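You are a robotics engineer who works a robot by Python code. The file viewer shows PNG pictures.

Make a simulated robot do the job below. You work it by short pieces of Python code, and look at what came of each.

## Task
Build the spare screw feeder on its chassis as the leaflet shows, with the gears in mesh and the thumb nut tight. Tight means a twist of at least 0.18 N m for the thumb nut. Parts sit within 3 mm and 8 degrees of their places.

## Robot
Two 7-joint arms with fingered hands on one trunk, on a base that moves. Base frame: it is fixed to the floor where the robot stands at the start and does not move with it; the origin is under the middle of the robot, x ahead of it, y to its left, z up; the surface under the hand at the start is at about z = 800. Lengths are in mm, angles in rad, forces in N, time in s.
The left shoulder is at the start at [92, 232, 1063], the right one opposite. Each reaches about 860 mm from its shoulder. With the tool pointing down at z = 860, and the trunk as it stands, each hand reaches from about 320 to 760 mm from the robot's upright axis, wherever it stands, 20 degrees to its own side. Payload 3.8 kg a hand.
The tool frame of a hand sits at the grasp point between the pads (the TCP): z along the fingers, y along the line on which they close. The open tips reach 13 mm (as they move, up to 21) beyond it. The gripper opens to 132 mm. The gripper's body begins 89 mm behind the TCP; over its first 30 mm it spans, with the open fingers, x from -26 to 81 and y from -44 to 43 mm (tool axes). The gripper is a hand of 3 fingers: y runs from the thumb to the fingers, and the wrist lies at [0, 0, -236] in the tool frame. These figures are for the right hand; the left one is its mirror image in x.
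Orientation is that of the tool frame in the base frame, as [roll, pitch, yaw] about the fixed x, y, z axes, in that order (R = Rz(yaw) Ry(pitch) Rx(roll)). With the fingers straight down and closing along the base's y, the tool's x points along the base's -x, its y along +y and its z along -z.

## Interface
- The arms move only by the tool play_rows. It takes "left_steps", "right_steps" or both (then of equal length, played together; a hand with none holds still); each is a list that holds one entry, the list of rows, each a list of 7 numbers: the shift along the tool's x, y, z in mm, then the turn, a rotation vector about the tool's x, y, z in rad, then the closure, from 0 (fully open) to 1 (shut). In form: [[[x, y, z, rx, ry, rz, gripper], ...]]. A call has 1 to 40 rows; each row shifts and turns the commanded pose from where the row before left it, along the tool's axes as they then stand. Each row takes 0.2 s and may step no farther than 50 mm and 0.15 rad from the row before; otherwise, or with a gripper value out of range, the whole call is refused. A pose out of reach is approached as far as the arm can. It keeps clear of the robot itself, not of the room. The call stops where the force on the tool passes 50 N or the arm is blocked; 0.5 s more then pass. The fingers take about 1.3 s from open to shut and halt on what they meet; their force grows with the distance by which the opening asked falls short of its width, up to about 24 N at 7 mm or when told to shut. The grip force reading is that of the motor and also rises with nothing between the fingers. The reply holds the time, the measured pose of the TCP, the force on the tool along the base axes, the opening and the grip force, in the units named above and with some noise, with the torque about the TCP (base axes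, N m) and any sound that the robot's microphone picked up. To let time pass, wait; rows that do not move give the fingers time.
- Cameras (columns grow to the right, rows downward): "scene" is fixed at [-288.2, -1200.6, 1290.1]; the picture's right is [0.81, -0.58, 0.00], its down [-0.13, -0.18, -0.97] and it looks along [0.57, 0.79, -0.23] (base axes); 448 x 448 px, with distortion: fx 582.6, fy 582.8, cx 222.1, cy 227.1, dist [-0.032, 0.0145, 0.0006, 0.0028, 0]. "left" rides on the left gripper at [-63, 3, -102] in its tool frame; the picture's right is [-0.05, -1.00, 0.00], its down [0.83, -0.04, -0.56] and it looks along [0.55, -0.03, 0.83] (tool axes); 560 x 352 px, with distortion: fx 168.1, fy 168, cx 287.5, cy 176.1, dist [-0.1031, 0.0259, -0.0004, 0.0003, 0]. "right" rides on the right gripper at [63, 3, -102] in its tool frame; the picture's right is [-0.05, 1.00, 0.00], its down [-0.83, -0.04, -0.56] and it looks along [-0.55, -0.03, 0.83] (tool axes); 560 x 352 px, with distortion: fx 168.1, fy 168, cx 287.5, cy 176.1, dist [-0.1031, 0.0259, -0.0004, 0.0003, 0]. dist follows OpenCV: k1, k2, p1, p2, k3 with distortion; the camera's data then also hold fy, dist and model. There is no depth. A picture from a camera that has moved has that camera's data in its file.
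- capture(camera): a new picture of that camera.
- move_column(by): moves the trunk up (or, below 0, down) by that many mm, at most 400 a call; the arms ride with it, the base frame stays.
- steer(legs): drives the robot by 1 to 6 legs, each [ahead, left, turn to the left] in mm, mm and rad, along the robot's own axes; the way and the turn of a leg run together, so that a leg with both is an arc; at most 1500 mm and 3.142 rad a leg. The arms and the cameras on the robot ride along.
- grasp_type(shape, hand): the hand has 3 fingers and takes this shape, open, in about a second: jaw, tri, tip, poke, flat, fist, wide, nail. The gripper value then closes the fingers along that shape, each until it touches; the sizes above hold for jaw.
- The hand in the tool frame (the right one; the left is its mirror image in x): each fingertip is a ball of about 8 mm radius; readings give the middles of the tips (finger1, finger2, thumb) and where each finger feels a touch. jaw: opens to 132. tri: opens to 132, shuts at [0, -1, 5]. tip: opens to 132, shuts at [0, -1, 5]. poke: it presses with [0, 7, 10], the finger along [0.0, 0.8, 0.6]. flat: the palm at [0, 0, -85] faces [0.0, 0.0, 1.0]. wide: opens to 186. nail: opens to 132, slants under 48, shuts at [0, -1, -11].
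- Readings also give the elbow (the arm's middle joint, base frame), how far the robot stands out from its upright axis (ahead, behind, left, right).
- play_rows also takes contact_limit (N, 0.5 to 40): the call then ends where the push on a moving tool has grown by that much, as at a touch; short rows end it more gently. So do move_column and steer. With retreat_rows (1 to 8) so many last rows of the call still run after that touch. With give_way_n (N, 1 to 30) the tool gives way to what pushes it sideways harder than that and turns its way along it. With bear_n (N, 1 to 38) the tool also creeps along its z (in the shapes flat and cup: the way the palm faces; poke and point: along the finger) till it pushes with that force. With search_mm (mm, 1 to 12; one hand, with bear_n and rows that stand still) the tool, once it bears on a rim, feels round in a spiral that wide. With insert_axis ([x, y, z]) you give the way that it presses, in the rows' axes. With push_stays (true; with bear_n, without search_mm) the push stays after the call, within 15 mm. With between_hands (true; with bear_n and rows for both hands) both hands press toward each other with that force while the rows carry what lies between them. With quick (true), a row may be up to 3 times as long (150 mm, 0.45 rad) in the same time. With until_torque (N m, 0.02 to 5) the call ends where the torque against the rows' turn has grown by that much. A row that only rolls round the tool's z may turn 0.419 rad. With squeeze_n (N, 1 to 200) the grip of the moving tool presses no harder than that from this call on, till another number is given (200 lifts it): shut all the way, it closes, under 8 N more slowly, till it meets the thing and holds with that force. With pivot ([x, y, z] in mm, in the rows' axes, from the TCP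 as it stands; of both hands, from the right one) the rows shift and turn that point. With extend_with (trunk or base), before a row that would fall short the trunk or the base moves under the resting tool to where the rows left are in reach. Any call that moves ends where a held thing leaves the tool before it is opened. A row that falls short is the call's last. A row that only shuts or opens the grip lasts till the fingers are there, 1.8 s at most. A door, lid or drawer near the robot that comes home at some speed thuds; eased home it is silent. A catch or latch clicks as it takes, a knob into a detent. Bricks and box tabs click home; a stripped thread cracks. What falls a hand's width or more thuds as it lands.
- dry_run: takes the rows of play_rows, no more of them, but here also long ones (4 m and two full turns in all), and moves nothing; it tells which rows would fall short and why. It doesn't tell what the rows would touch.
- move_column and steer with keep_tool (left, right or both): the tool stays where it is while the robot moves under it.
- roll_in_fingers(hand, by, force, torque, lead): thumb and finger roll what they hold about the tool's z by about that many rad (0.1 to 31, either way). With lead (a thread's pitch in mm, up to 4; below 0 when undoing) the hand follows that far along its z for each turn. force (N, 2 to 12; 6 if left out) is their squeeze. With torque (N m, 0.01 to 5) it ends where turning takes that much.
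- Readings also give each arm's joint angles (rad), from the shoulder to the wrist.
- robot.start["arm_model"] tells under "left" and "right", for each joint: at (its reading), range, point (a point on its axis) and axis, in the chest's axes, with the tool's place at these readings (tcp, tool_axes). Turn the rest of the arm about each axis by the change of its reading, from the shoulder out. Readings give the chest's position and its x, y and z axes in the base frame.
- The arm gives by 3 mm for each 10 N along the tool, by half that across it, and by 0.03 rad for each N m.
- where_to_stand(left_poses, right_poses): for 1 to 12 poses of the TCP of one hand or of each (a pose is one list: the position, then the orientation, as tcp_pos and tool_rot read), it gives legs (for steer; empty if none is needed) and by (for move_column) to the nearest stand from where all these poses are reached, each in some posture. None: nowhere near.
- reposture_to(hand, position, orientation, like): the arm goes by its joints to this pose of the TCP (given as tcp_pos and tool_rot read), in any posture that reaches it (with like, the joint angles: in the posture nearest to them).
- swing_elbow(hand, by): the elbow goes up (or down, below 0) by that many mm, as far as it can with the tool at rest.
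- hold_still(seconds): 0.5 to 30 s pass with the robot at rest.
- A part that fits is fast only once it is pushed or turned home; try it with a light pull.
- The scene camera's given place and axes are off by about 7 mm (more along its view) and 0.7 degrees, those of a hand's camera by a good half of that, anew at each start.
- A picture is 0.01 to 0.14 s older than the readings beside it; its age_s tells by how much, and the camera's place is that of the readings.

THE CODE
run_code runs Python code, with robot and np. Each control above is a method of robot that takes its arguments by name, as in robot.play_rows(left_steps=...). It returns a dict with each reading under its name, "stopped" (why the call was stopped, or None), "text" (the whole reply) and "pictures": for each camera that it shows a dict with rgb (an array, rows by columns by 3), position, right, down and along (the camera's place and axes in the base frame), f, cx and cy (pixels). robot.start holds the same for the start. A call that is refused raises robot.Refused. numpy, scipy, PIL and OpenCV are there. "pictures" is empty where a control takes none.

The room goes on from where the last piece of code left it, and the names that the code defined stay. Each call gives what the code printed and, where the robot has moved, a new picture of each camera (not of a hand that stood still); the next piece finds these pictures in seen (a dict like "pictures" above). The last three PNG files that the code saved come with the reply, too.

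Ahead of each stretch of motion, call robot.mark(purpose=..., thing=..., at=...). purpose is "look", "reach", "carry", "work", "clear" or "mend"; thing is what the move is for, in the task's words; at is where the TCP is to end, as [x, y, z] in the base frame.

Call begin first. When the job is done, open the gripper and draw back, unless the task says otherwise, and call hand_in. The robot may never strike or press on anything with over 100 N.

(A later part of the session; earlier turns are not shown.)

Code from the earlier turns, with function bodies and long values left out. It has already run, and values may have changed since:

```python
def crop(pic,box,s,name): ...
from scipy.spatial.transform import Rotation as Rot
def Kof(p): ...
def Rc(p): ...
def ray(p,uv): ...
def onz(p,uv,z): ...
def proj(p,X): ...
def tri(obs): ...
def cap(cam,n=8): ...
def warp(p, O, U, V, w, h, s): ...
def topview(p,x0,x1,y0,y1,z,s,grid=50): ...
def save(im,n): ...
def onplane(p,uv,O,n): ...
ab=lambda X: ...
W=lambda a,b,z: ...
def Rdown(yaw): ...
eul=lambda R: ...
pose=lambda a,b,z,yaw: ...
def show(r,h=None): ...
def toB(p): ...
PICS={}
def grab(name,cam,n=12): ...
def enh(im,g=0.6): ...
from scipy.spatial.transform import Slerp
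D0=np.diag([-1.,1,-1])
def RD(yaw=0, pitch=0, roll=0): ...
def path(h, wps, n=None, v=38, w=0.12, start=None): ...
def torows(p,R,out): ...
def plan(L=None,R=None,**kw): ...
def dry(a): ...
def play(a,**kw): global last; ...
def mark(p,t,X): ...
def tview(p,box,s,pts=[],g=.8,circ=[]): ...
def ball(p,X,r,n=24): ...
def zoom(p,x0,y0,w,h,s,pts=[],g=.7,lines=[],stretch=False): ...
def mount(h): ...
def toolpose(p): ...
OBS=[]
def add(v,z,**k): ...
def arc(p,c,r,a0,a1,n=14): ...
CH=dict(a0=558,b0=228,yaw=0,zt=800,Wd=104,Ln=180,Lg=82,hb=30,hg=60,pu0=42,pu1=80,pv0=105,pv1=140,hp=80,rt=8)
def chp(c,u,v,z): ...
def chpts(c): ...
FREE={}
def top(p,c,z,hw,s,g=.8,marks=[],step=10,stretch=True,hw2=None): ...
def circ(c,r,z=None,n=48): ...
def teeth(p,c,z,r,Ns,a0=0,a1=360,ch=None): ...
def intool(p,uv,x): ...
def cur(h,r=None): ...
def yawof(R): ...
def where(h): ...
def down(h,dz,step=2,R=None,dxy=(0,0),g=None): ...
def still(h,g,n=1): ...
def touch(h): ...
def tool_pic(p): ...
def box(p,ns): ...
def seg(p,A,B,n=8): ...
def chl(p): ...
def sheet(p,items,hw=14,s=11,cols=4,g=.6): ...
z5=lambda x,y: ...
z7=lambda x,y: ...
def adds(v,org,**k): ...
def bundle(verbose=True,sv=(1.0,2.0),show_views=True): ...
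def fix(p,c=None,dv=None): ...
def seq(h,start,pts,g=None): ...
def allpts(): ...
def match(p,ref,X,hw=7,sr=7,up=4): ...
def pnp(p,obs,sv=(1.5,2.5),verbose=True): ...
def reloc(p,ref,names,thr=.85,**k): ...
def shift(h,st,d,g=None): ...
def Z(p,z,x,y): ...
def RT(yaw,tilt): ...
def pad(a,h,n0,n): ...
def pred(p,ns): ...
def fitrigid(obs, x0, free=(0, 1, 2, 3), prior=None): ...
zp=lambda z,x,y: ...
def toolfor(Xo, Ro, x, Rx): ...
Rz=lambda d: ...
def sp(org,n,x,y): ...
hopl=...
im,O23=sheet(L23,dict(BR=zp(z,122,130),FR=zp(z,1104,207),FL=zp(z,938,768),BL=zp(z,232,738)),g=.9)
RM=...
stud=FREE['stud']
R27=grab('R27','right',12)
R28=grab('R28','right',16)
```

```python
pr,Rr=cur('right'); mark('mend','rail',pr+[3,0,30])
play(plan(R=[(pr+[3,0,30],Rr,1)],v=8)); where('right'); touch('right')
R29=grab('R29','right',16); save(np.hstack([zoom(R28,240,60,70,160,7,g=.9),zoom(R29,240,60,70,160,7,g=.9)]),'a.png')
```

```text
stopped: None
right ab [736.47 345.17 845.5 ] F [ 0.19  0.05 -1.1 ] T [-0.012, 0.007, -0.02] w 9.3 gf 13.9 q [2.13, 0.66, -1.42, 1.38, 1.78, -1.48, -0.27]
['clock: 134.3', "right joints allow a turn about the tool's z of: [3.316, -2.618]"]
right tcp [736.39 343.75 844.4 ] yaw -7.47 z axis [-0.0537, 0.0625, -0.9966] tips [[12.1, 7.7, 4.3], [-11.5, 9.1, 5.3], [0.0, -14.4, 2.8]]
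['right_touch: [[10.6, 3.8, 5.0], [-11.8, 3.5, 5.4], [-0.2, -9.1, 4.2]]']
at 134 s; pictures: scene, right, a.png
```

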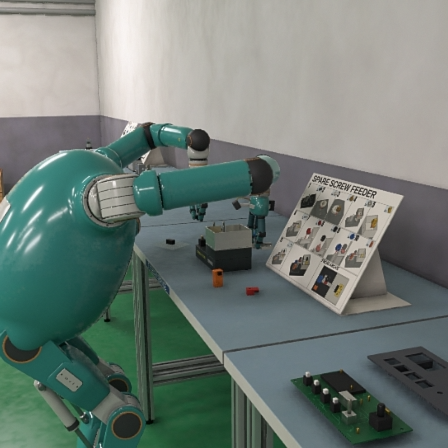

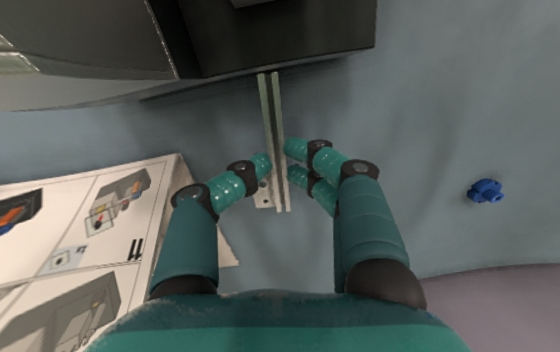

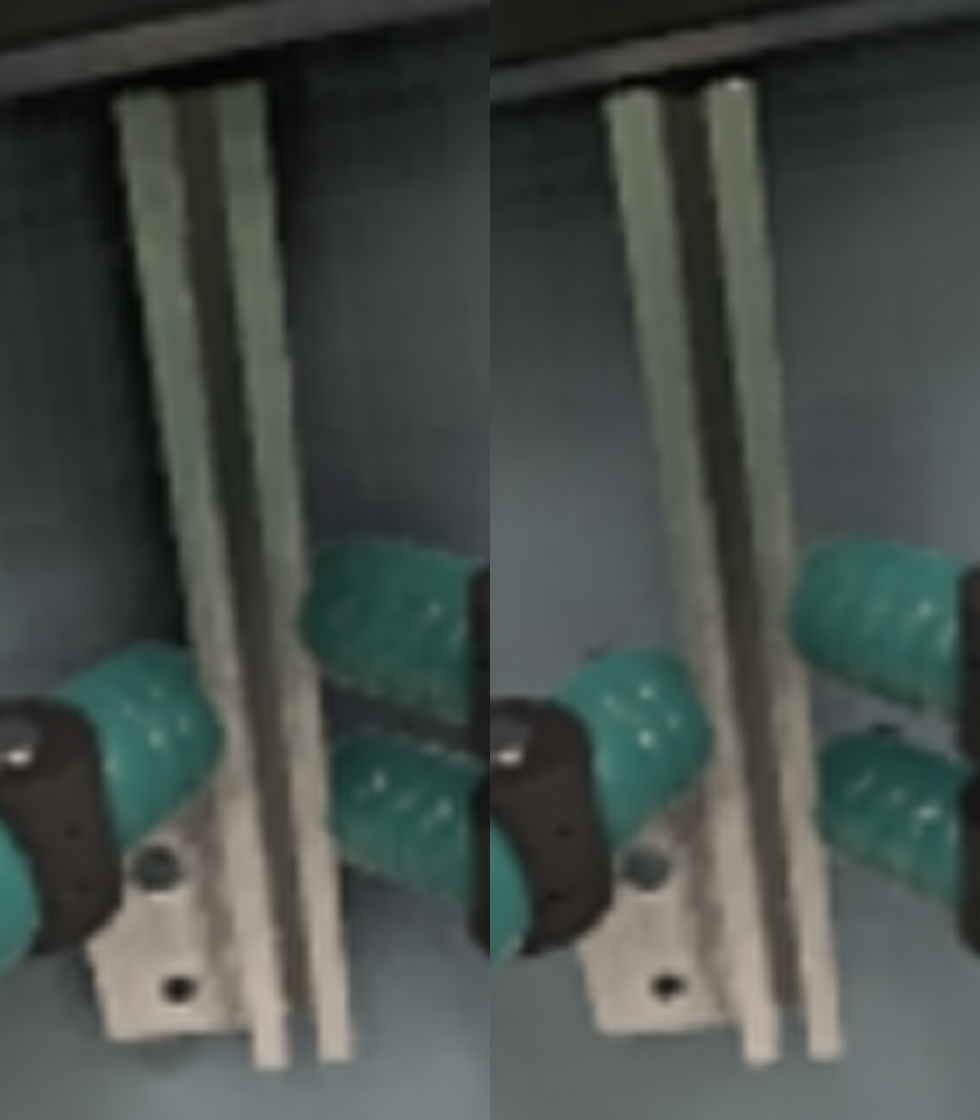

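```python
z=(170,60,7); pk={'endB':(603,93),'endF':(755,79),'topB+':(746,1066),'topF+':(843,1057),'h_stud':(645,867),'h_dow':(668,986),'lug+':(598,1037)}
RM={k:np.array(v,float)*[1.01,1.01,.9] for k,v in RM.items()}
q=fix(R29); g0=np.array([752,327,q['tp'][2]-7])
rx,rR=fitrigid([(R29,RM[k],zp(z,*u)) for k,u in pk.items()],(*g0,-99),free=range(6),prior=(8,8,1.0,5,1,1))
Tq=q['tR']@D0; rx_t=Tq.T@(rx[:3]-q['tp']); rR_t=Tq.T@rR; print(rx_t,'grip in rail frame',rR.T@(q['tp']+q['tR']@[0,0,5]-rx[:3]))
tR,RR=toolfor([stud[0],stud[1],stud[2]+6.4+7],Rz(-1.2),rx_t,rR_t); print(tR,yawof(RR),RR[:,2])
sl=Slerp([0,1],Rot.from_matrix([q['tR'],RR]))
a={'right':path('right',[((742,344,915),q['tR'],1),((725,342,952),sl(.15).as_matrix(),1),((640,334,953),sl(.9).as_matrix(),1),(tR,RR,1)],start=(q['tp'],q['tR']),v=20,w=.1)}; r=dry(a)
if 'every row is in reach' in r['text']:
    mark('carry','rail',tR); play(a); where('right'); touch('right')
    R30=grab('R30','right',20); L31=grab('L31','left',20)
    save(zoom(R30,195,50,175,170,7,proj(fix(R30),[FREE[n] for n in ['stud','dow','post']]),lines=chl(R30)[4:]+hopl(R30)),'a.png')
    save(zoom(L31,400,90,160,140,8,proj(fix(L31),[FREE[n] for n in ['stud','dow','post']])),'b.png')
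```

```text
pose [753.37 323.72 837.37 -95.96  -0.69   0.4 ] +- [0.13 0.13 0.37 0.12 0.74 0.69] res [[0.1, 0.1], [-0.0, -0.1], [-0.1, -0.2], [0.2, 0.1], [-0.1, -0.3], [-0.0, 0.2], [-0.1, 0.2]]
[ 19.78 -18.02  -4.85] grip in rail frame [-18.46 -19.29   1.69]
[612.34 331.57 938.88] 87.31780356051047 [-0.05 -0.05 -1.  ]
dry: 22 rows; every row is in reach
right fingertips at the last pose, as now bent (base frame): [[668.0, 145.0, 934.0], [675.0, 168.0, 933.0], [694.0, 149.0, 934.0]]
stopped: None
right ab [613.38 331.13 936.8 ] F [-0.4  0.3 -1.5] T [-0.043, -0.033, 0.01] w 9.2 gf 13.9 q [2.2, 0.74, -1.2, 1.81, 1.86, -1.74, -1.5]
['clock: 139.1', "right joints allow a turn about the tool's z of: [4.887, -1.571]"]
right tcp [612.9  331.73 937.17] yaw 87.17 z axis [-0.0417, -0.0438, -0.9982] tips [[12.1, 7.7, 4.3], [-11.5, 9.1, 5.3], [0.0, -14.4, 2.8]]
['right_touch: [[11.0, 3.2, 4.7], [-11.9, 2.6, 5.4], [0.6, -9.6, 3.6]]']
at 139 s; pictures: scene, right, a.png, b.png
```

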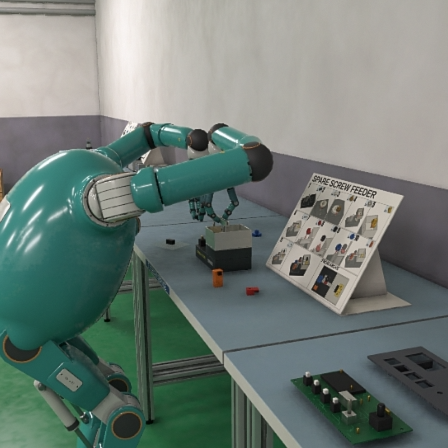

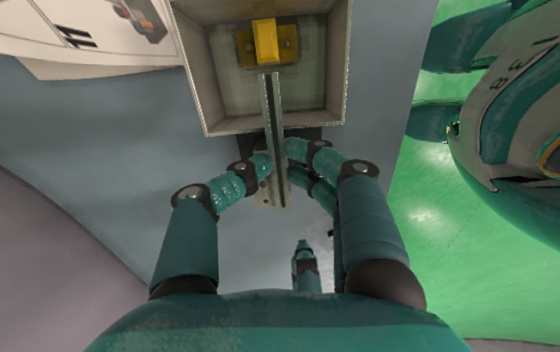

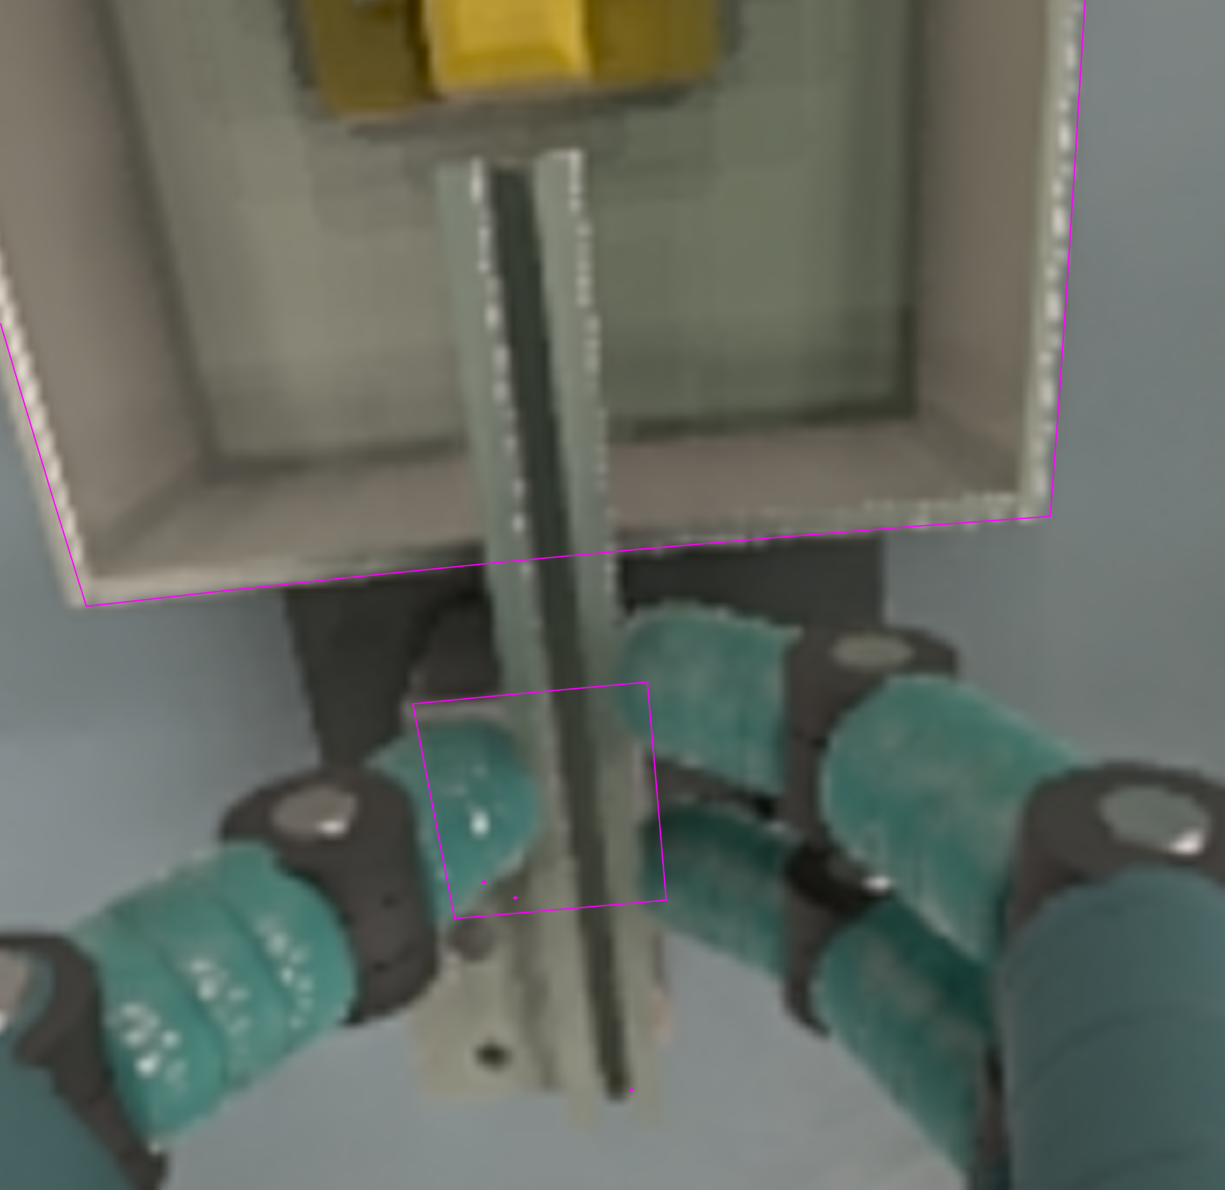

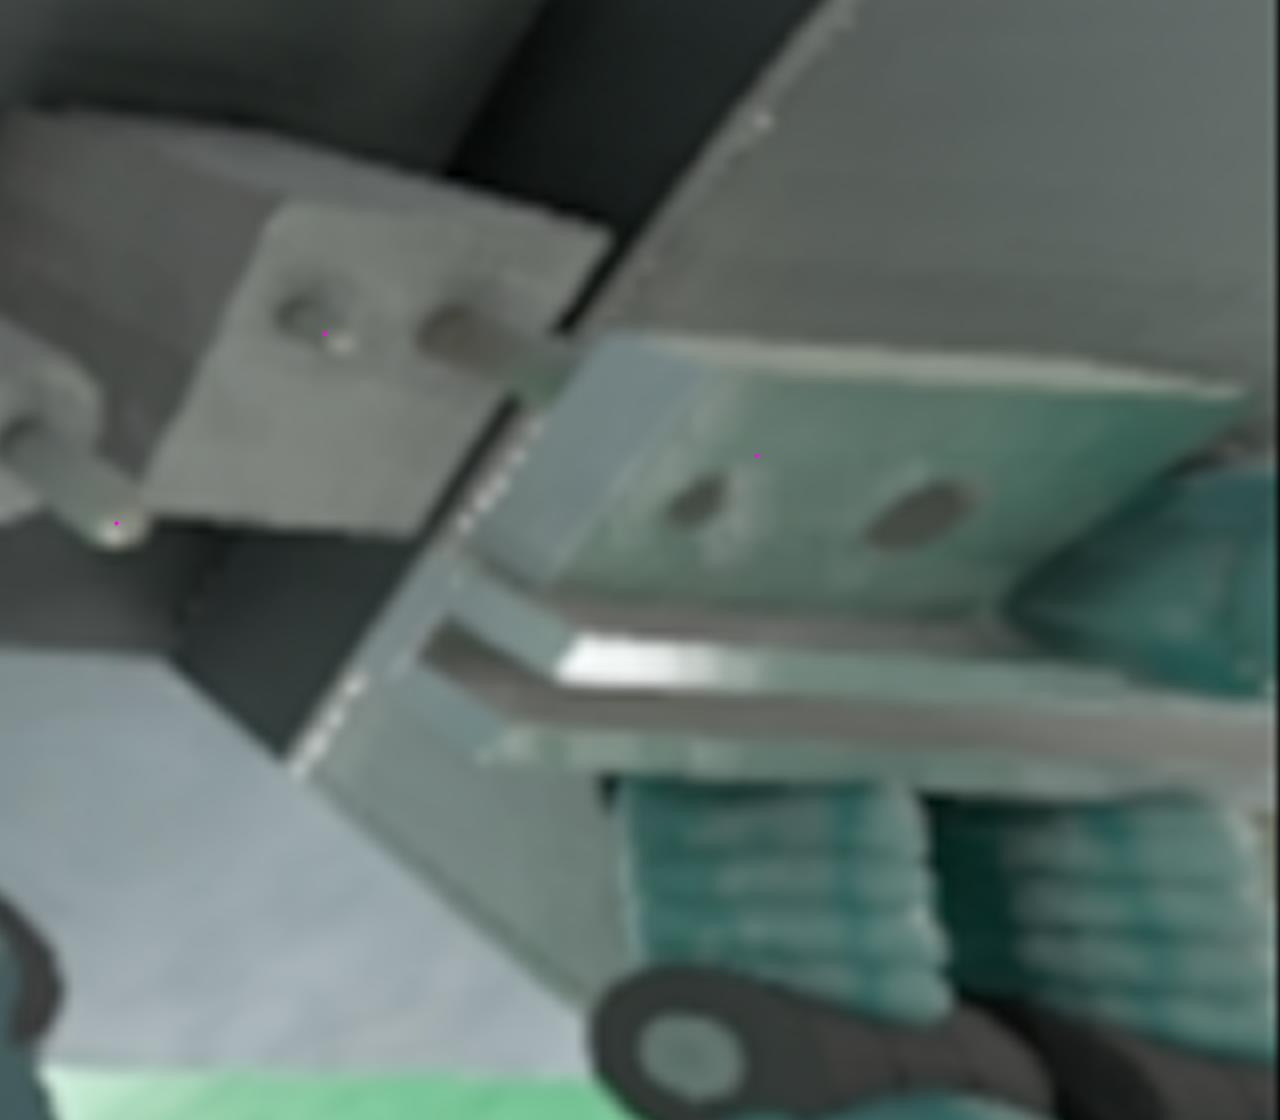

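```python
for n in ['hBR','hFR','hs1','hs2']: FREE.pop(n,None)
add('L22',(215,110,9),hBR=(98,138),hFR=(1264,222),hs1=(575,920),hs2=(680,926))
adds('L23',O23,**{}) ; OBS.extend([('L23','hBR',sp(O23,'BR',151,151)),('L23','hFR',sp(O23,'FR',466,157)),('L23','hFL',sp(O23,'FL',767,158))]); add('L23',(190,110,6),hs1=(526,746),hs2=(610,752))
add('L24',(205,70,7),hBR=(169,118),hFR=(1074,272),hs1=(492,800),hs2=(578,813),pFR=(567,845),pBR=(372,830),post=(476,1155),stud=(418,1000),tBL=(268,962))
add('L30',(400,70,8),pBL=(283,360),pBR=(617,395),pFR=(415,697),pFL=(137,672),dow=(335,499),post=(119,691),gFL=(293,930),stud=(772,610),hs1=(1120,712),hs2=(963,838))
add('L29',(340,30,6),pBL=(570,508),pBR=(822,538),pFR=(672,764),pFL=(457,745),dow=(610,616),post=(448,758),stud=(933,698),hFL=(795,1125),hs1=(1193,775),hs2=(1076,868),bBL=(110,214),gFL=(570,935))
add('L31',(400,90,8),pBL=(283,200),pBR=(617,235),pFR=(415,537),pFL=(135,510),dow=(335,338),post=(118,530),gFL=(292,768))
add('R23',(190,50,5.5),hBL=(135,440),hFL=(858,404),hs1=(447,420),hs2=(533,417),pBR=(378,535),post=(524,838))
add('R30',(195,50,7),hBL=(70,610),hFL=(1050,520),pBR=(402,703))
add('S9',(185,205,10),hBL=(553,187),hFL=(198,212),hFR=(295,275),hBR=(662,245))
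bundle(show_views=False)
zl=(400,90,8); zr=(195,50,7)
ob=[(L31,RM[k],zp(zl,*u)) for k,u in {'h_stud':(921,513),'h_dow':(699,502),'lug+':(707,370),'lug-':(1243,390),'topB+':(580,635),'topF+':(478,762)}.items()]
ob+=[(R30,RM[k],zp(zr,*u)) for k,u in {'endB':(433,162),'endF':(582,148),'h_dow':(492,1055),'h_stud':(470,938),'lug+':(425,1100),'topB+':(572,1132),'topF+':(667,1122)}.items()]
rx,rR=fitrigid(ob,(631,350,931,-1.2),free=range(6),prior=(8,8,5,5,2,2))
for k,ul,ur in [('h_stud',(921,513),(470,938)),('h_dow',(699,502),(492,1055))]: print(k,tri([Z(L31,zl,*ul),Z(R30,zr,*ur)]))
print('rail at slot',rx[:3]+rR@np.array([-15.3,-40,0]),'slot',(FREE['hs1']+FREE['hs2'])/2,np.linalg.norm(FREE['hs1']-FREE['hs2']))
```

```text
cost 149.60775611602116 rms 0.3011808524544879
left [-0.96  1.05  2.46  5.17 -0.63  3.68] +- [0.35 0.3  0.56 1.55 1.53 1.56]
right [-1.42  4.1  -4.65  0.6  -2.31 -0.6 ] +- [0.36 0.33 0.58 1.8  1.74 1.76]
scene [ -7.98 -13.15   3.29   7.08   9.17  -6.3 ] +- [4.98 5.46 5.2  2.85 4.05 2.59]
{'a0': 559.23, 'b0': 227.39, 'yaw': -1.17, 'zt': 803.32, 'Wd': 108.6, 'Ln': 188.33, 'Lg': 84.08, 'hb': 35.56, 'hg': 64.25, 'pu0': 46.18, 'pu1': 80.26, 'pv0': 112.04, 'pv1': 149.35, 'hp': 84.13, 'rt': 7.81}
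dow [631.25 368.6  893.74] +- [0.32 0.34 0.62]
hBL [670.95 310.22 917.08] +- [0.72 0.51 1.33]
hBR [668.12 225.08 918.22] +- [0.58 0.5  1.23]
hFL [560.6  312.79 917.77] +- [0.4  0.38 0.66]
hFR [559.34 227.44 918.69] +- [0.59 0.49 1.09]
hs1 [622.12 311.12 917.3 ] +- [0.32 0.37 0.62]
hs2 [609.25 311.66 917.39] +- [0.32 0.37 0.62]
pin [626.74  94.81 817.95] +- [0.62 0.6  1.11]
pin2 [669.83 166.23 817.33] +- [0.52 0.78 0.97]
post [616.52 395.94 909.14] +- [0.34 0.36 0.61]
red [585.05  40.17 813.9 ] +- [0.54 0.73 1.04]
rh1 [620.95 -40.01 806.49] +- [1.03 2.2  2.32]
rh2 [622.32 -56.87 807.55] +- [1.07 2.47 2.36]
s1 [587.31 267.6  859.41] +- [0.35 0.39 0.64]
s2 [625.85 266.25 859.41] +- [0.39 0.43 0.67]
stud [630.98 350.33 919.02] +- [0.31 0.34 0.6 ]
wh [783.47 411.47 817.14] +- [0.54 0.53 0.85]
big [('L24', 'pBR', [0.8, -0.6]), ('L30', 'pFL', [-0.9, 0.1]), ('R23', 'post', [0.9, 0.2]), ('R4b', 'bBR', [-0.6, 1.4]), ('R8', 'gFR', [0.7, 0.5]), ('S1', 'gFL', [-1.0, -0.5])]
pose [630.69 351.23 929.19  -1.34   0.86  -1.69] +- [0.1  0.11 0.26 0.12 0.65 0.54] res [[-1.7, -0.4], [-2.2, -0.7], [-0.5, -1.5], [2.7, -1.1], [1.3, 0.7], [0.2, 1.0], [0.3, -0.1], [0.3, -0.2], [0.4, 0.0], [0.2, -0.8], [-0.1, 1.1], [0.2, -0.1], [0.7, 0.1]]
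h_stud (array([630.83, 351.48, 930.05]), [0.011827364471013655, 0.016104522308229476])
h_dow (array([631.16, 369.24, 930.24]), [0.23407150059117188, 0.13651001794005801])
rail at slot [614.47 311.61 928.14] slot [615.69 311.39 917.34] 12.876427143047449
at 139 s; pictures: none, as the robot has not moved
```

```python
q=fix(R30); st=(q['tp'],q['tR']); piv=np.array([630.83,351.48,930])
Rn=Rz(0.5)@st[1]; t=piv+Rz(0.5)@(st[0]-piv)+[0.15,-0.95,0]
mark('carry','rail',t+[0,0,-36])
play(seq('right',st,[(t+[0,0,-d],Rn) for d in [0.5,2,3.2,4.4,5.6,7,8.5,10,12,14]]),contact_limit=3); where('right'); touch('right')
L32=grab('L32','left',16); R31=grab('R31','right',16)
save(zoom(L32,400,90,160,140,8,proj(fix(L32),[FREE[n] for n in ['stud','dow','post']])),'b.png'); save(zoom(R31,195,50,175,170,7),'a.png')
```

```text
stopped: None
right ab [612.72 331.26 924.3 ] F [ 0.29  0.08 -0.9 ] T [0.039, 0.011, 0.0] w 8.8 gf 13.4 q [2.18, 0.74, -1.21, 1.82, 1.83, -1.72, -1.5]
['clock: 141.5', "right joints allow a turn about the tool's z of: [4.887, -1.396]"]
right tcp [613.04 330.09 924.47] yaw 87.62 z axis [-0.0425, -0.046, -0.998] tips [[12.3, 8.9, 4.9], [-11.5, 9.1, 5.3], [0.0, -14.4, 2.8]]
['right_touch: [[10.8, 2.3, 5.6], [-12.9, 2.5, 4.9], [0.1, -9.3, 5.0]]']
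at 142 s; pictures: scene, right, b.png, a.png
```

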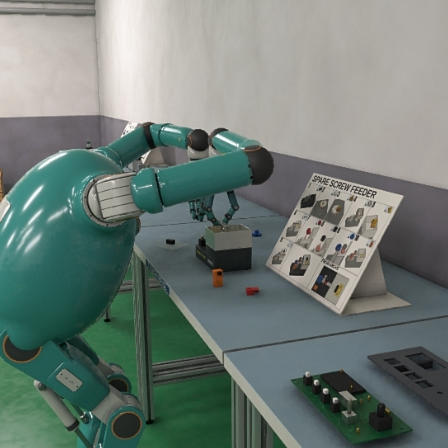

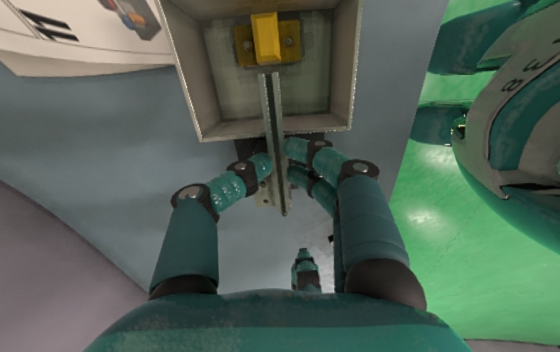

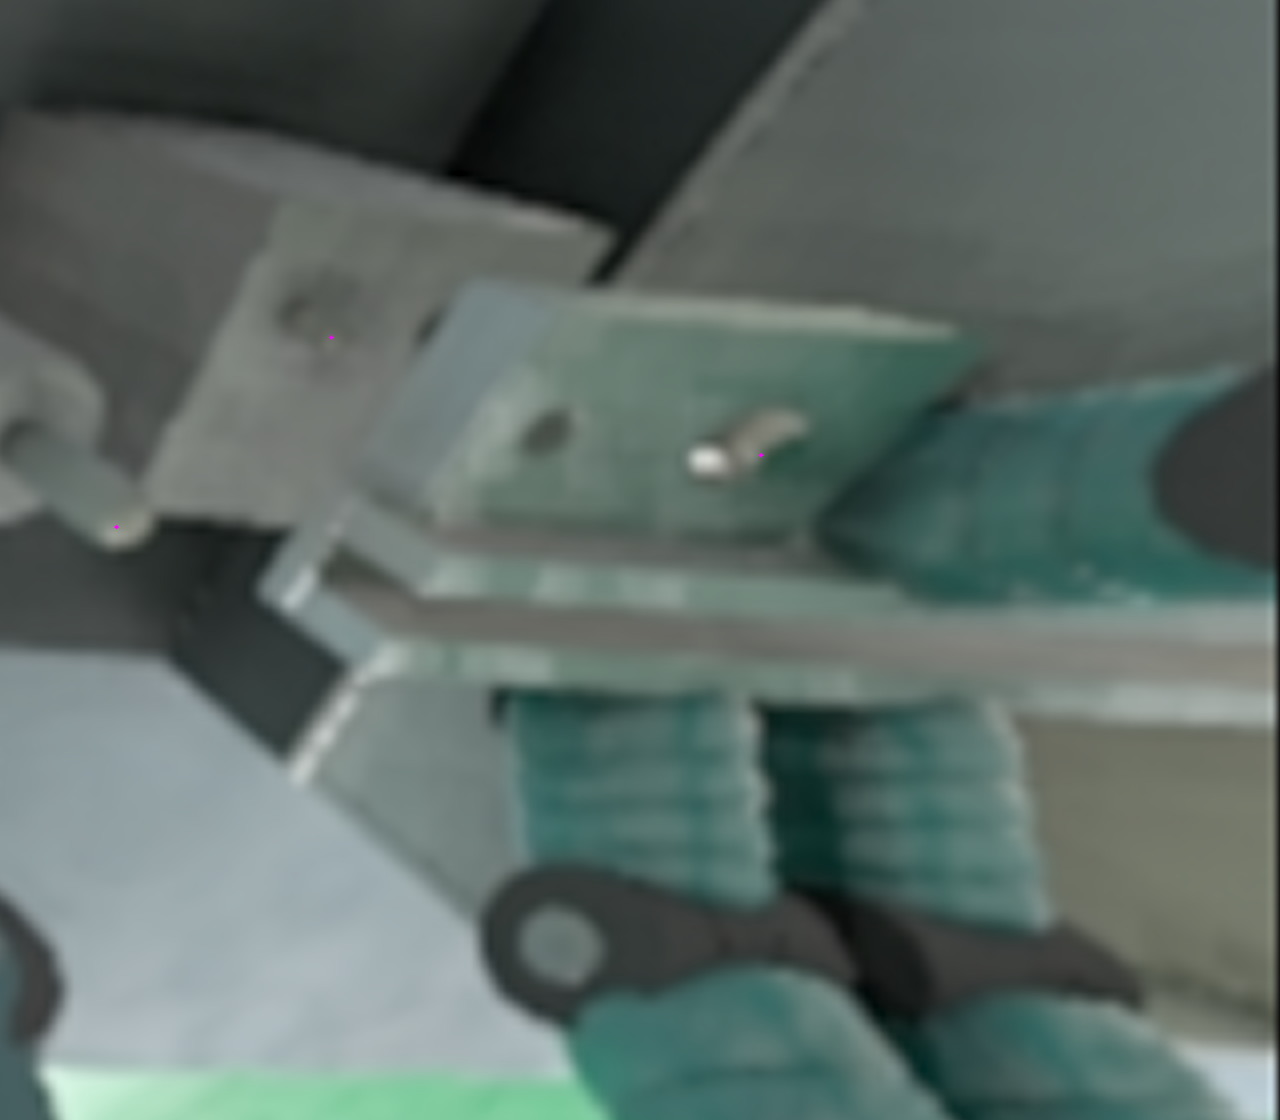

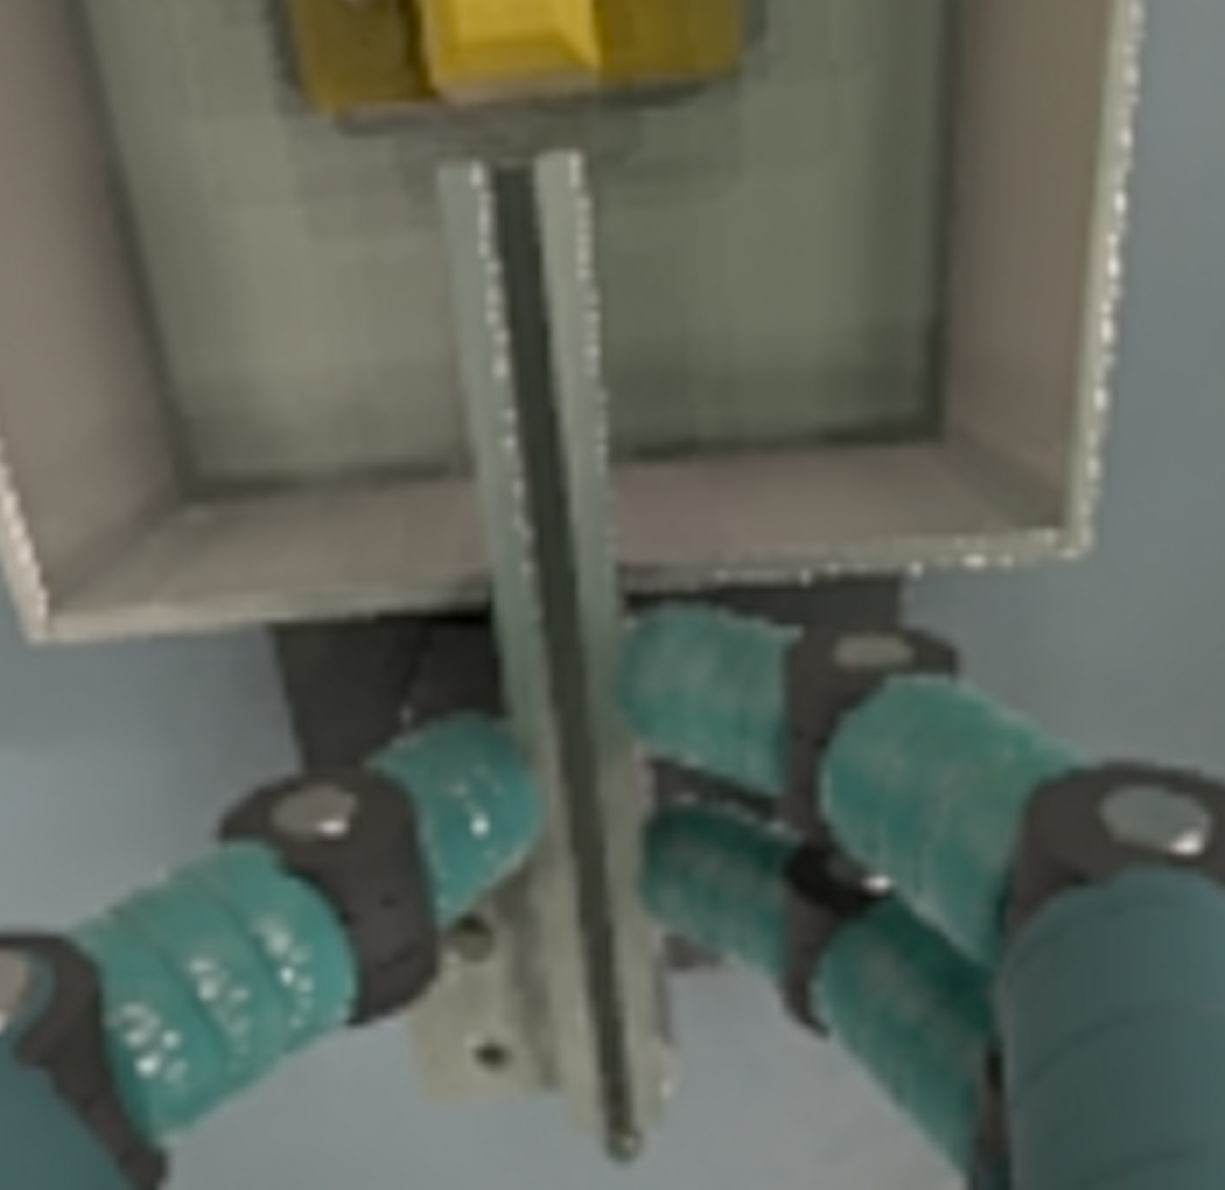

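```python
p_,R_=cur('right')
play(seq('right',(p_,R_),[(p_+[0,0,-d],R_) for d in [3,7,11,14.5,16.5,18,19.5,21,22.5,24,25.5,27]]),contact_limit=6); where('right'); touch('right')
L33=grab('L33','left',16); q=fix(L33)
def raill(p,o,R):
    L=[[(-9,-12.2,0),(10.4,-12.2,0),(10.4,26,0),(-9,26,0)],[(-21.5,-79,7),(-9,-79,7),(-9,26,7),(-21.5,26,7)]]
    return [seg(p,o+R@np.array(l[i]),o+R@np.array(l[(i+1)%4])) for l in L for i in range(4)]
seat=np.array([*FREE['stud'][:2],CH['zt']+CH['hp']+6.2])
save(zoom(L33,400,90,160,140,8,proj(q,[FREE[n] for n in ['stud','dow','post']]),lines=raill(L33,seat,Rz(-1.1))),'b.png')
```

```text
stopped: stopped in row 10 (right hand): the force on the tool changed by as much as was asked; the commanded pose now lies on the row's line, as far along as the tool got
right ab [612.81 330.56 904.8 ] F [-0.74 -2.91  0.4 ] T [0.044, -0.008, -0.04] w 8.7 gf 13.4 q [2.15, 0.74, -1.22, 1.84, 1.8, -1.7, -1.5]
['clock: 143.9', "right joints allow a turn about the tool's z of: [4.887, -1.396]", "stopped in row 10 (right hand): the force on the tool changed by as much as was asked; the commanded pose now lies on the row's line, as far along as the tool got"]
right tcp [612.82 330.76 904.89] yaw 87.58 z axis [-0.0414, -0.0455, -0.9981] tips [[12.3, 8.9, 4.9], [-11.5, 9.1, 5.3], [0.0, -14.4, 2.8]]
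['right_touch: [[10.6, 2.5, 4.9], [-11.5, 4.0, 5.3], [-0.8, -8.7, 4.4]]']
at 144 s; pictures: scene, right, b.png
```

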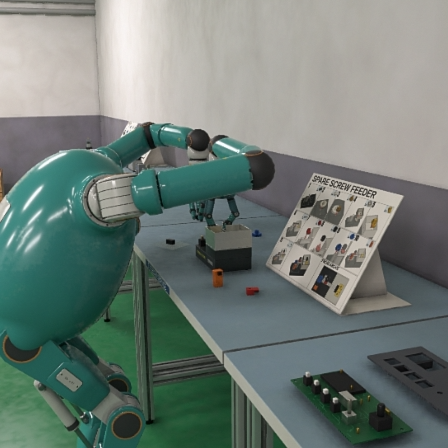

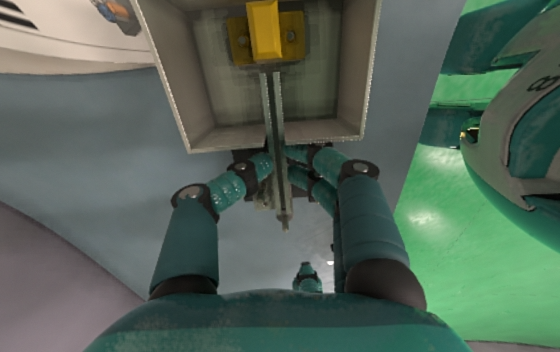

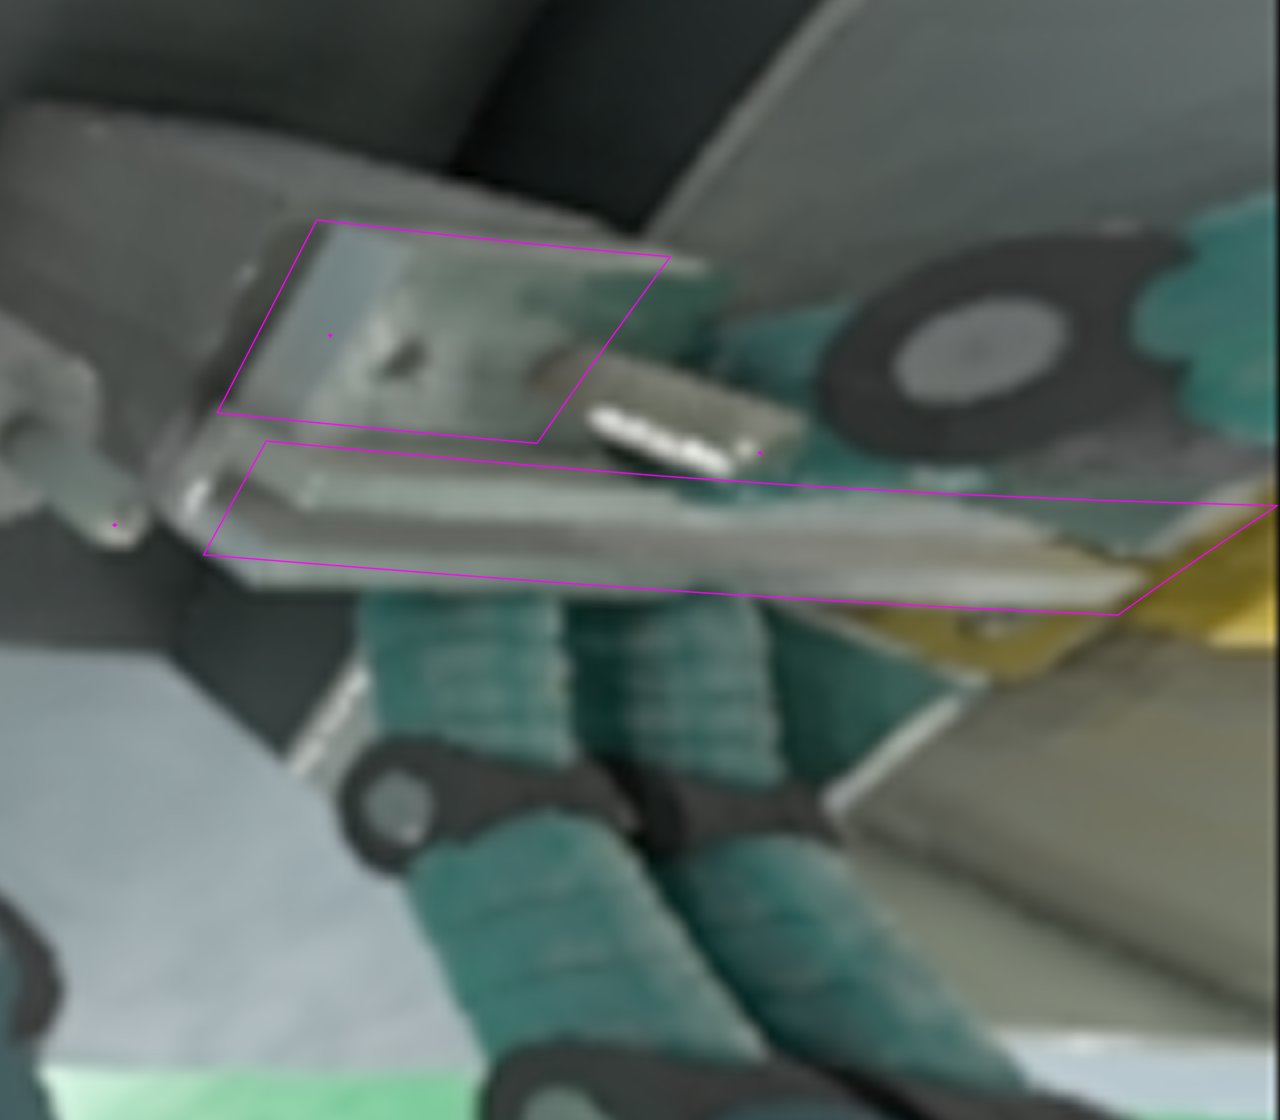

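```python
R32=grab('R32','right',20)
reloc(L33,L31,['post','gFL','pBL','bBL','tBL'],thr=.8)
im,O32=sheet(R32,{**pred(R32,['hBL','hFL','post']),'dh':(265.3,200.7)},g=.9); save(im,'a.png')
save(zoom(L33,420,105,90,70,14,proj(fix(L33),[FREE[n] for n in ['stud','dow']]+[[*FREE['dow'][:2],zz] for zz in (897,898,899,900)]),stretch=True,g=1),'b.png')
```

```text
[('post', 0.96), ('gFL', 0.96), ('pBL', 0.82), ('bBL', 1.0), ('tBL', 0.98)]
dv [ 0.29  0.15 -0.85 -1.03  1.24 -0.44] res [[0.2, 0.3], [0.1, 0.4], [-6.3, -1.2], [0.0, 0.1], [0.7, -0.0]] 
 tcp [600.38 487.55 913.34] yaw -0.03 [-0.0027, 0.0021, -1.0]
at 144 s; pictures: a.png, b.png
```

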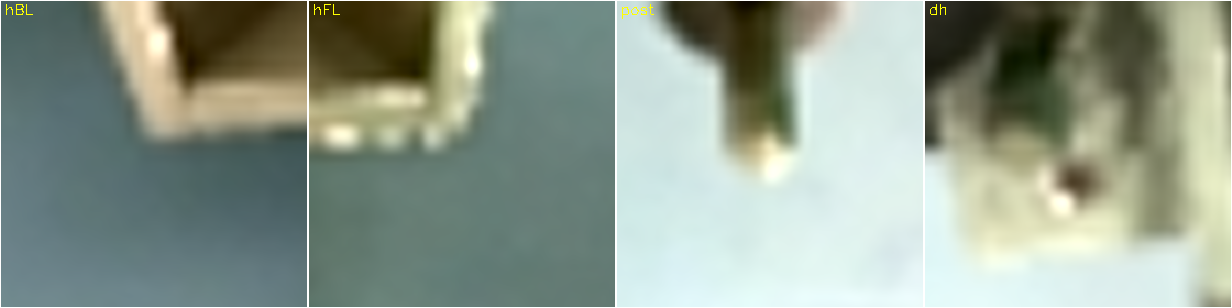

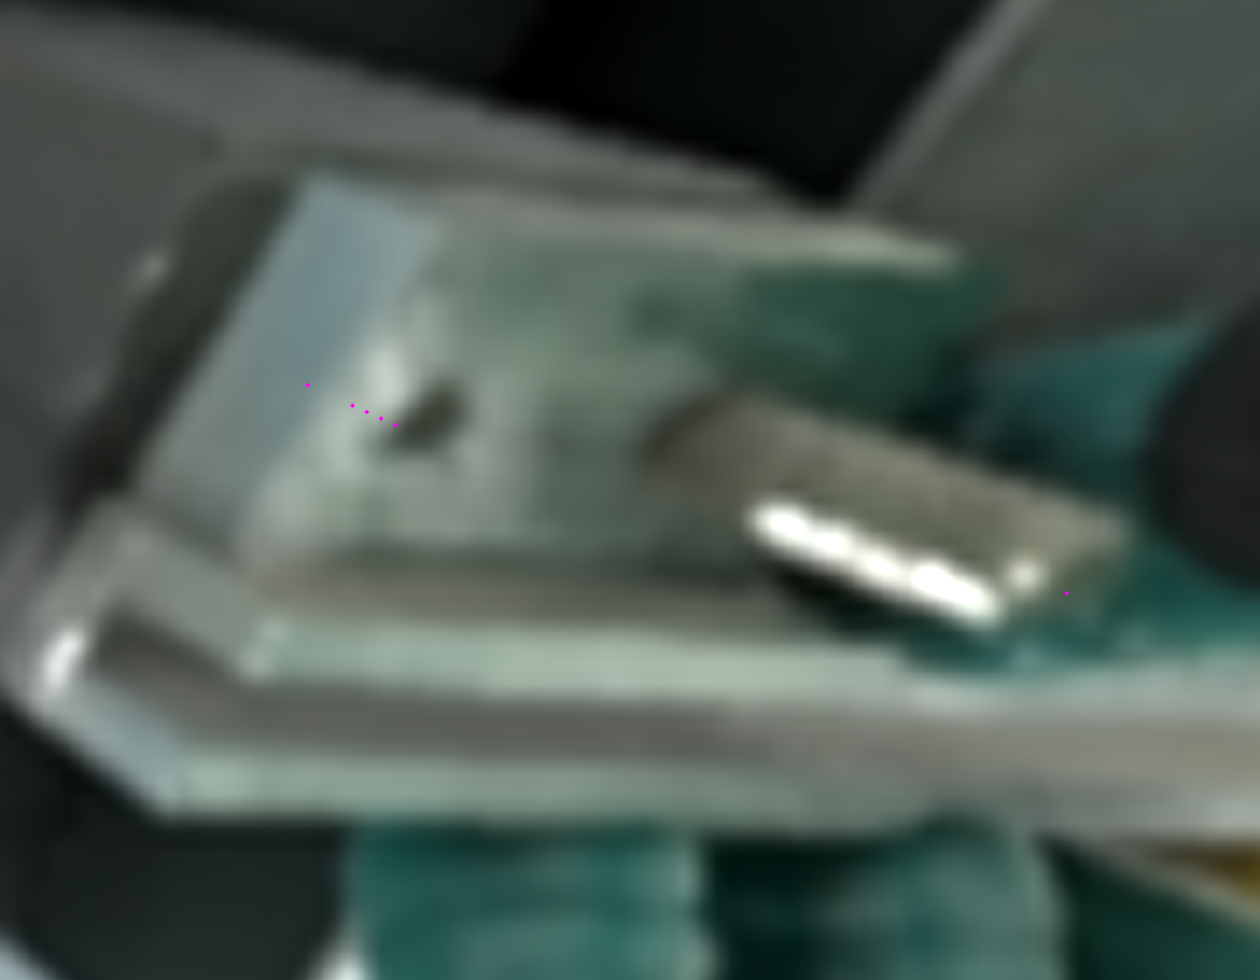

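```python
pl=grab('L34','left',16); pr=grab('R33','right',16)
q=fix(pl); c=proj(q,FREE['dow'])[0]; print(c)
save(zoom(pl,c[0]-50,c[1]-45,100,80,10,stretch=True),'a.png')
q=fix(pr); c=proj(q,FREE['dow'])[0]; print(c)
save(zoom(pr,c[0]-60,c[1]-50,120,100,8,stretch=True),'b.png')
save(np.vstack([zoom(pl,0,0,560,352,1.8),zoom(pr,0,0,560,352,1.8)]),'c.png')
```

```text
[441.22 131.87]
[266.22 198.02]
at 144 s; pictures: a.png, b.png, c.png
```

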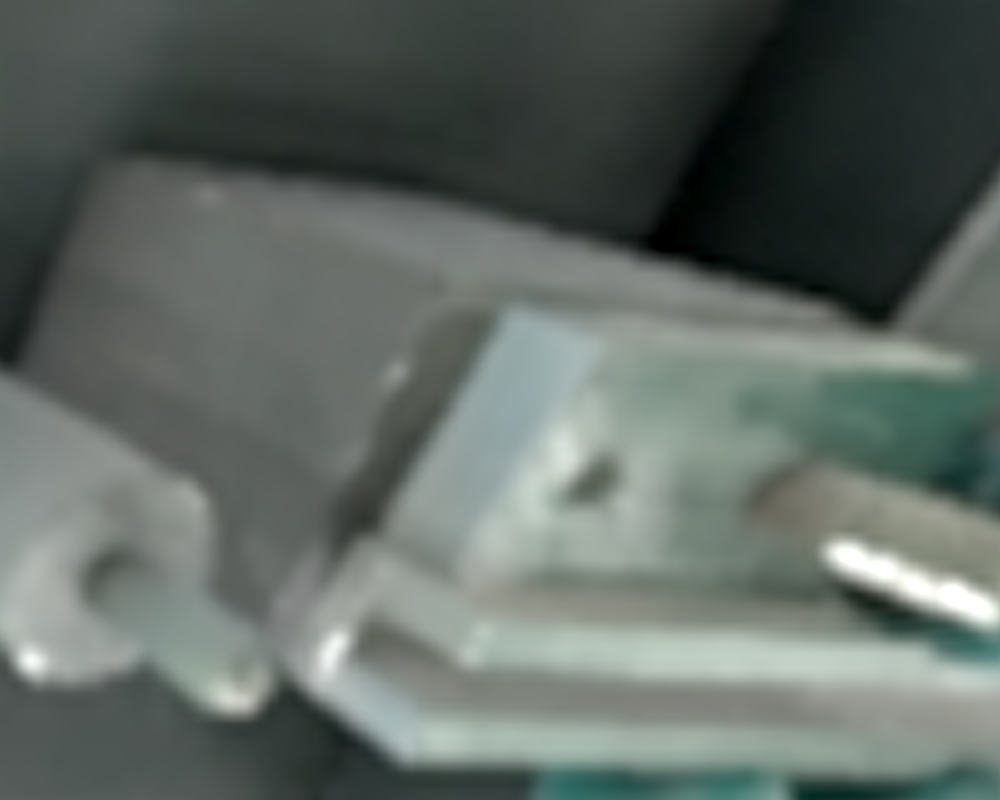

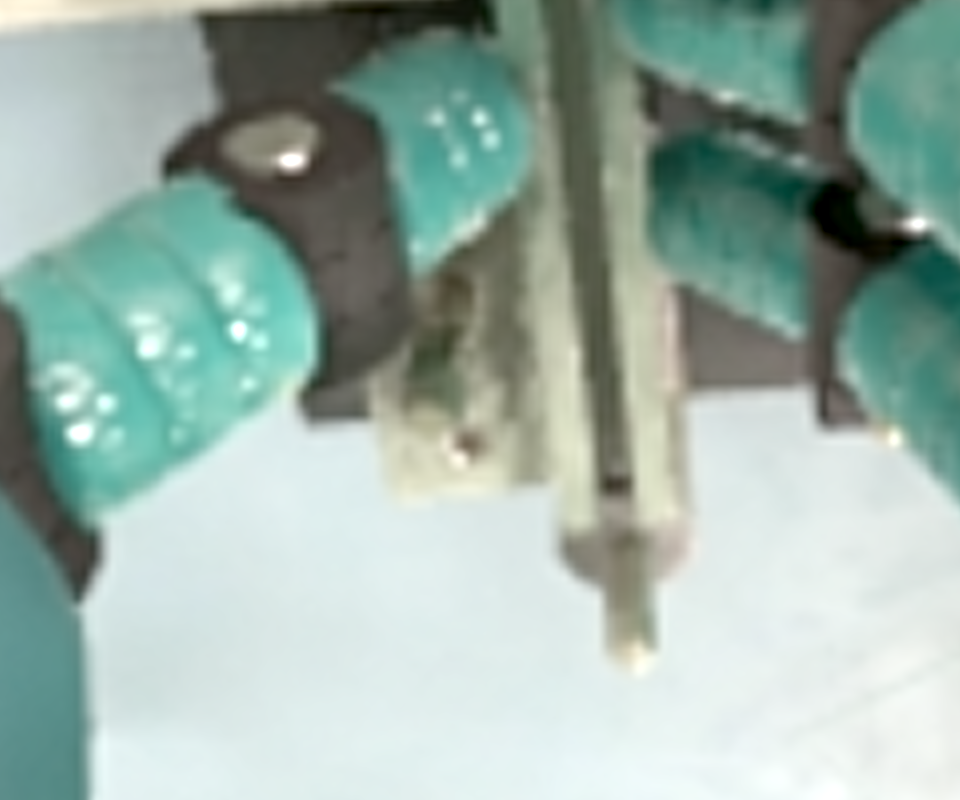

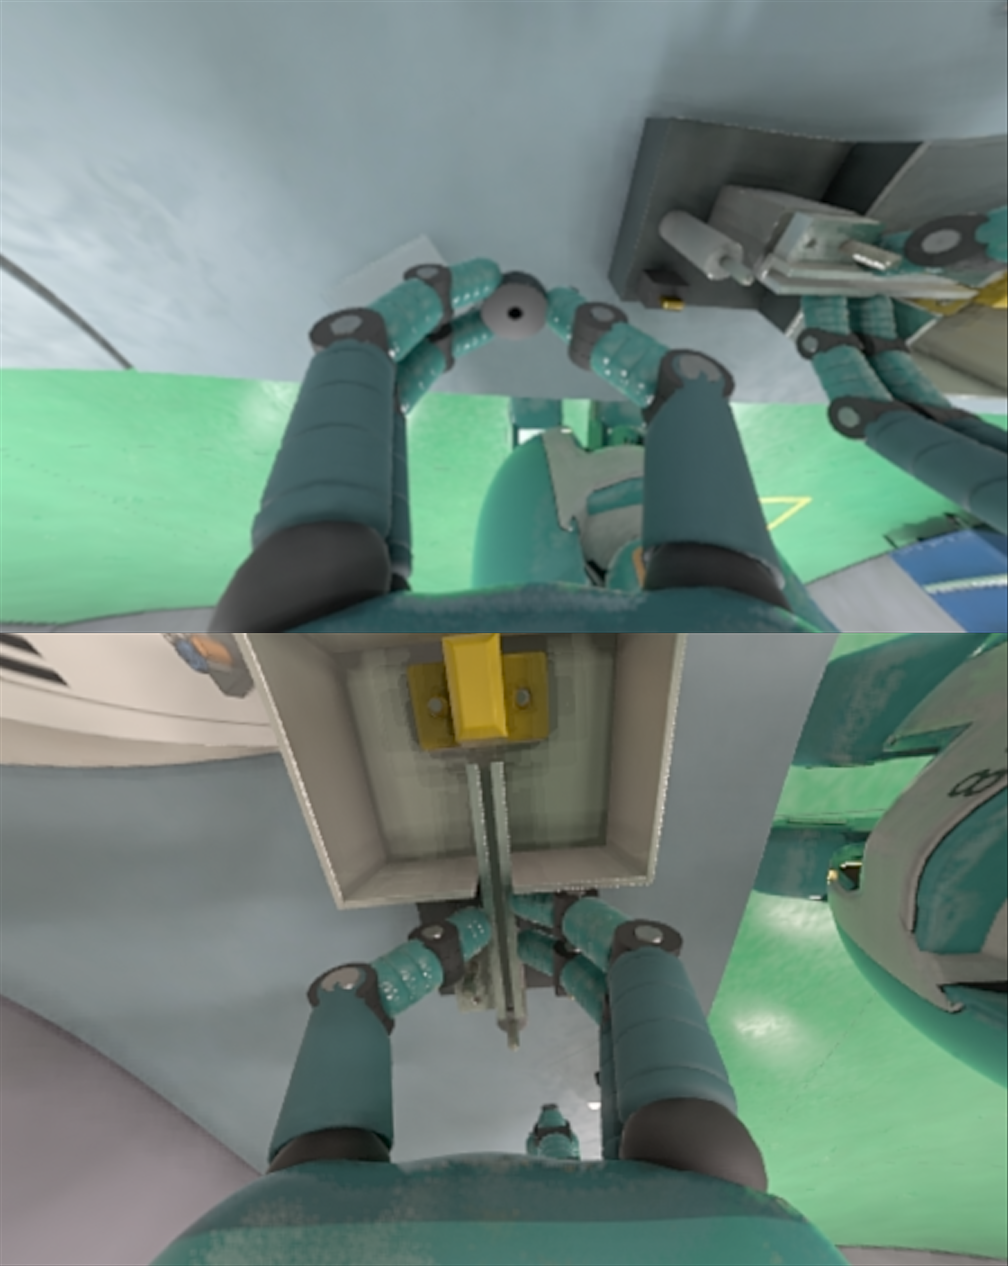

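```python
print(O32)
p=PICS['R32']; ks=list(O32.keys())
uv={k:sp(O32,k,*v) for k,v in zip(ks,[(147,140),(463,133),(762,160),(1075,183)])}
print(uv)
pnp(p,[(FREE[k],uv[k]) for k in ['hBL','hFL','post']])
for z_ in (898,899,900,901,902): print(z_,onz(fix(p),uv[ks[3]],z_))
pr['dv']=p['dv']
print(PICS['L33'].get('dv'), PICS['L32'].get('dv'))
pl['dv']=PICS['L33'].get('dv')
uvl=zp((441.22-50,131.87-45,10),590,480)
print(tri([(fix(p),uv[ks[3]]),(fix(pl),uvl)]))
for z_ in (898,899,900,901,902): print(z_,onz(fix(pl),uvl,z_))
save(np.hstack([top(pr,(622,360),900,40,8,marks=[circ(FREE['dow'],2,900),circ(FREE['stud'],3,900)]),top(pl,(622,360),900,40,8,marks=[circ(FREE['dow'],2,900),circ(FREE['stud'],3,900)])]),'a.png')
```

```text
{'hBL': (174, 141, 11), 'hFL': (320, 127, 11), 'post': (216, 216, 11), 'dh': (167, 187, 11)}
{'hBL': array([187.36, 153.73]), 'hFL': array([362.09, 139.09]), 'post': array([285.27, 230.55]), 'dh': array([264.73, 203.64])}
dv [-0.23  0.69 -0.15 -2.27  0.35 -0.8 ] res [[-0.3, -0.0], [0.1, 0.4], [0.2, -0.8]] 
 tcp [612.59 331.45 904.75] yaw 87.53 [-0.0418, -0.0477, -0.998]
898 [632.55 371.95 898.  ]
899 [632.33 371.13 899.  ]
900 [632.11 370.3  900.  ]
901 [631.89 369.48 901.  ]
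902 [631.68 368.65 902.  ]
[ 0.29  0.15 -0.85 -1.03  1.24 -0.44] None
(array([631.96, 368.94, 901.58]), [0.24702221036076916, 0.3316356762394163])
898 [631.12 364.95 898.  ]
899 [631.41 366.05 899.  ]
900 [631.7  367.15 900.  ]
901 [631.99 368.25 901.  ]
902 [632.28 369.35 902.  ]
at 144 s; pictures: a.png
```

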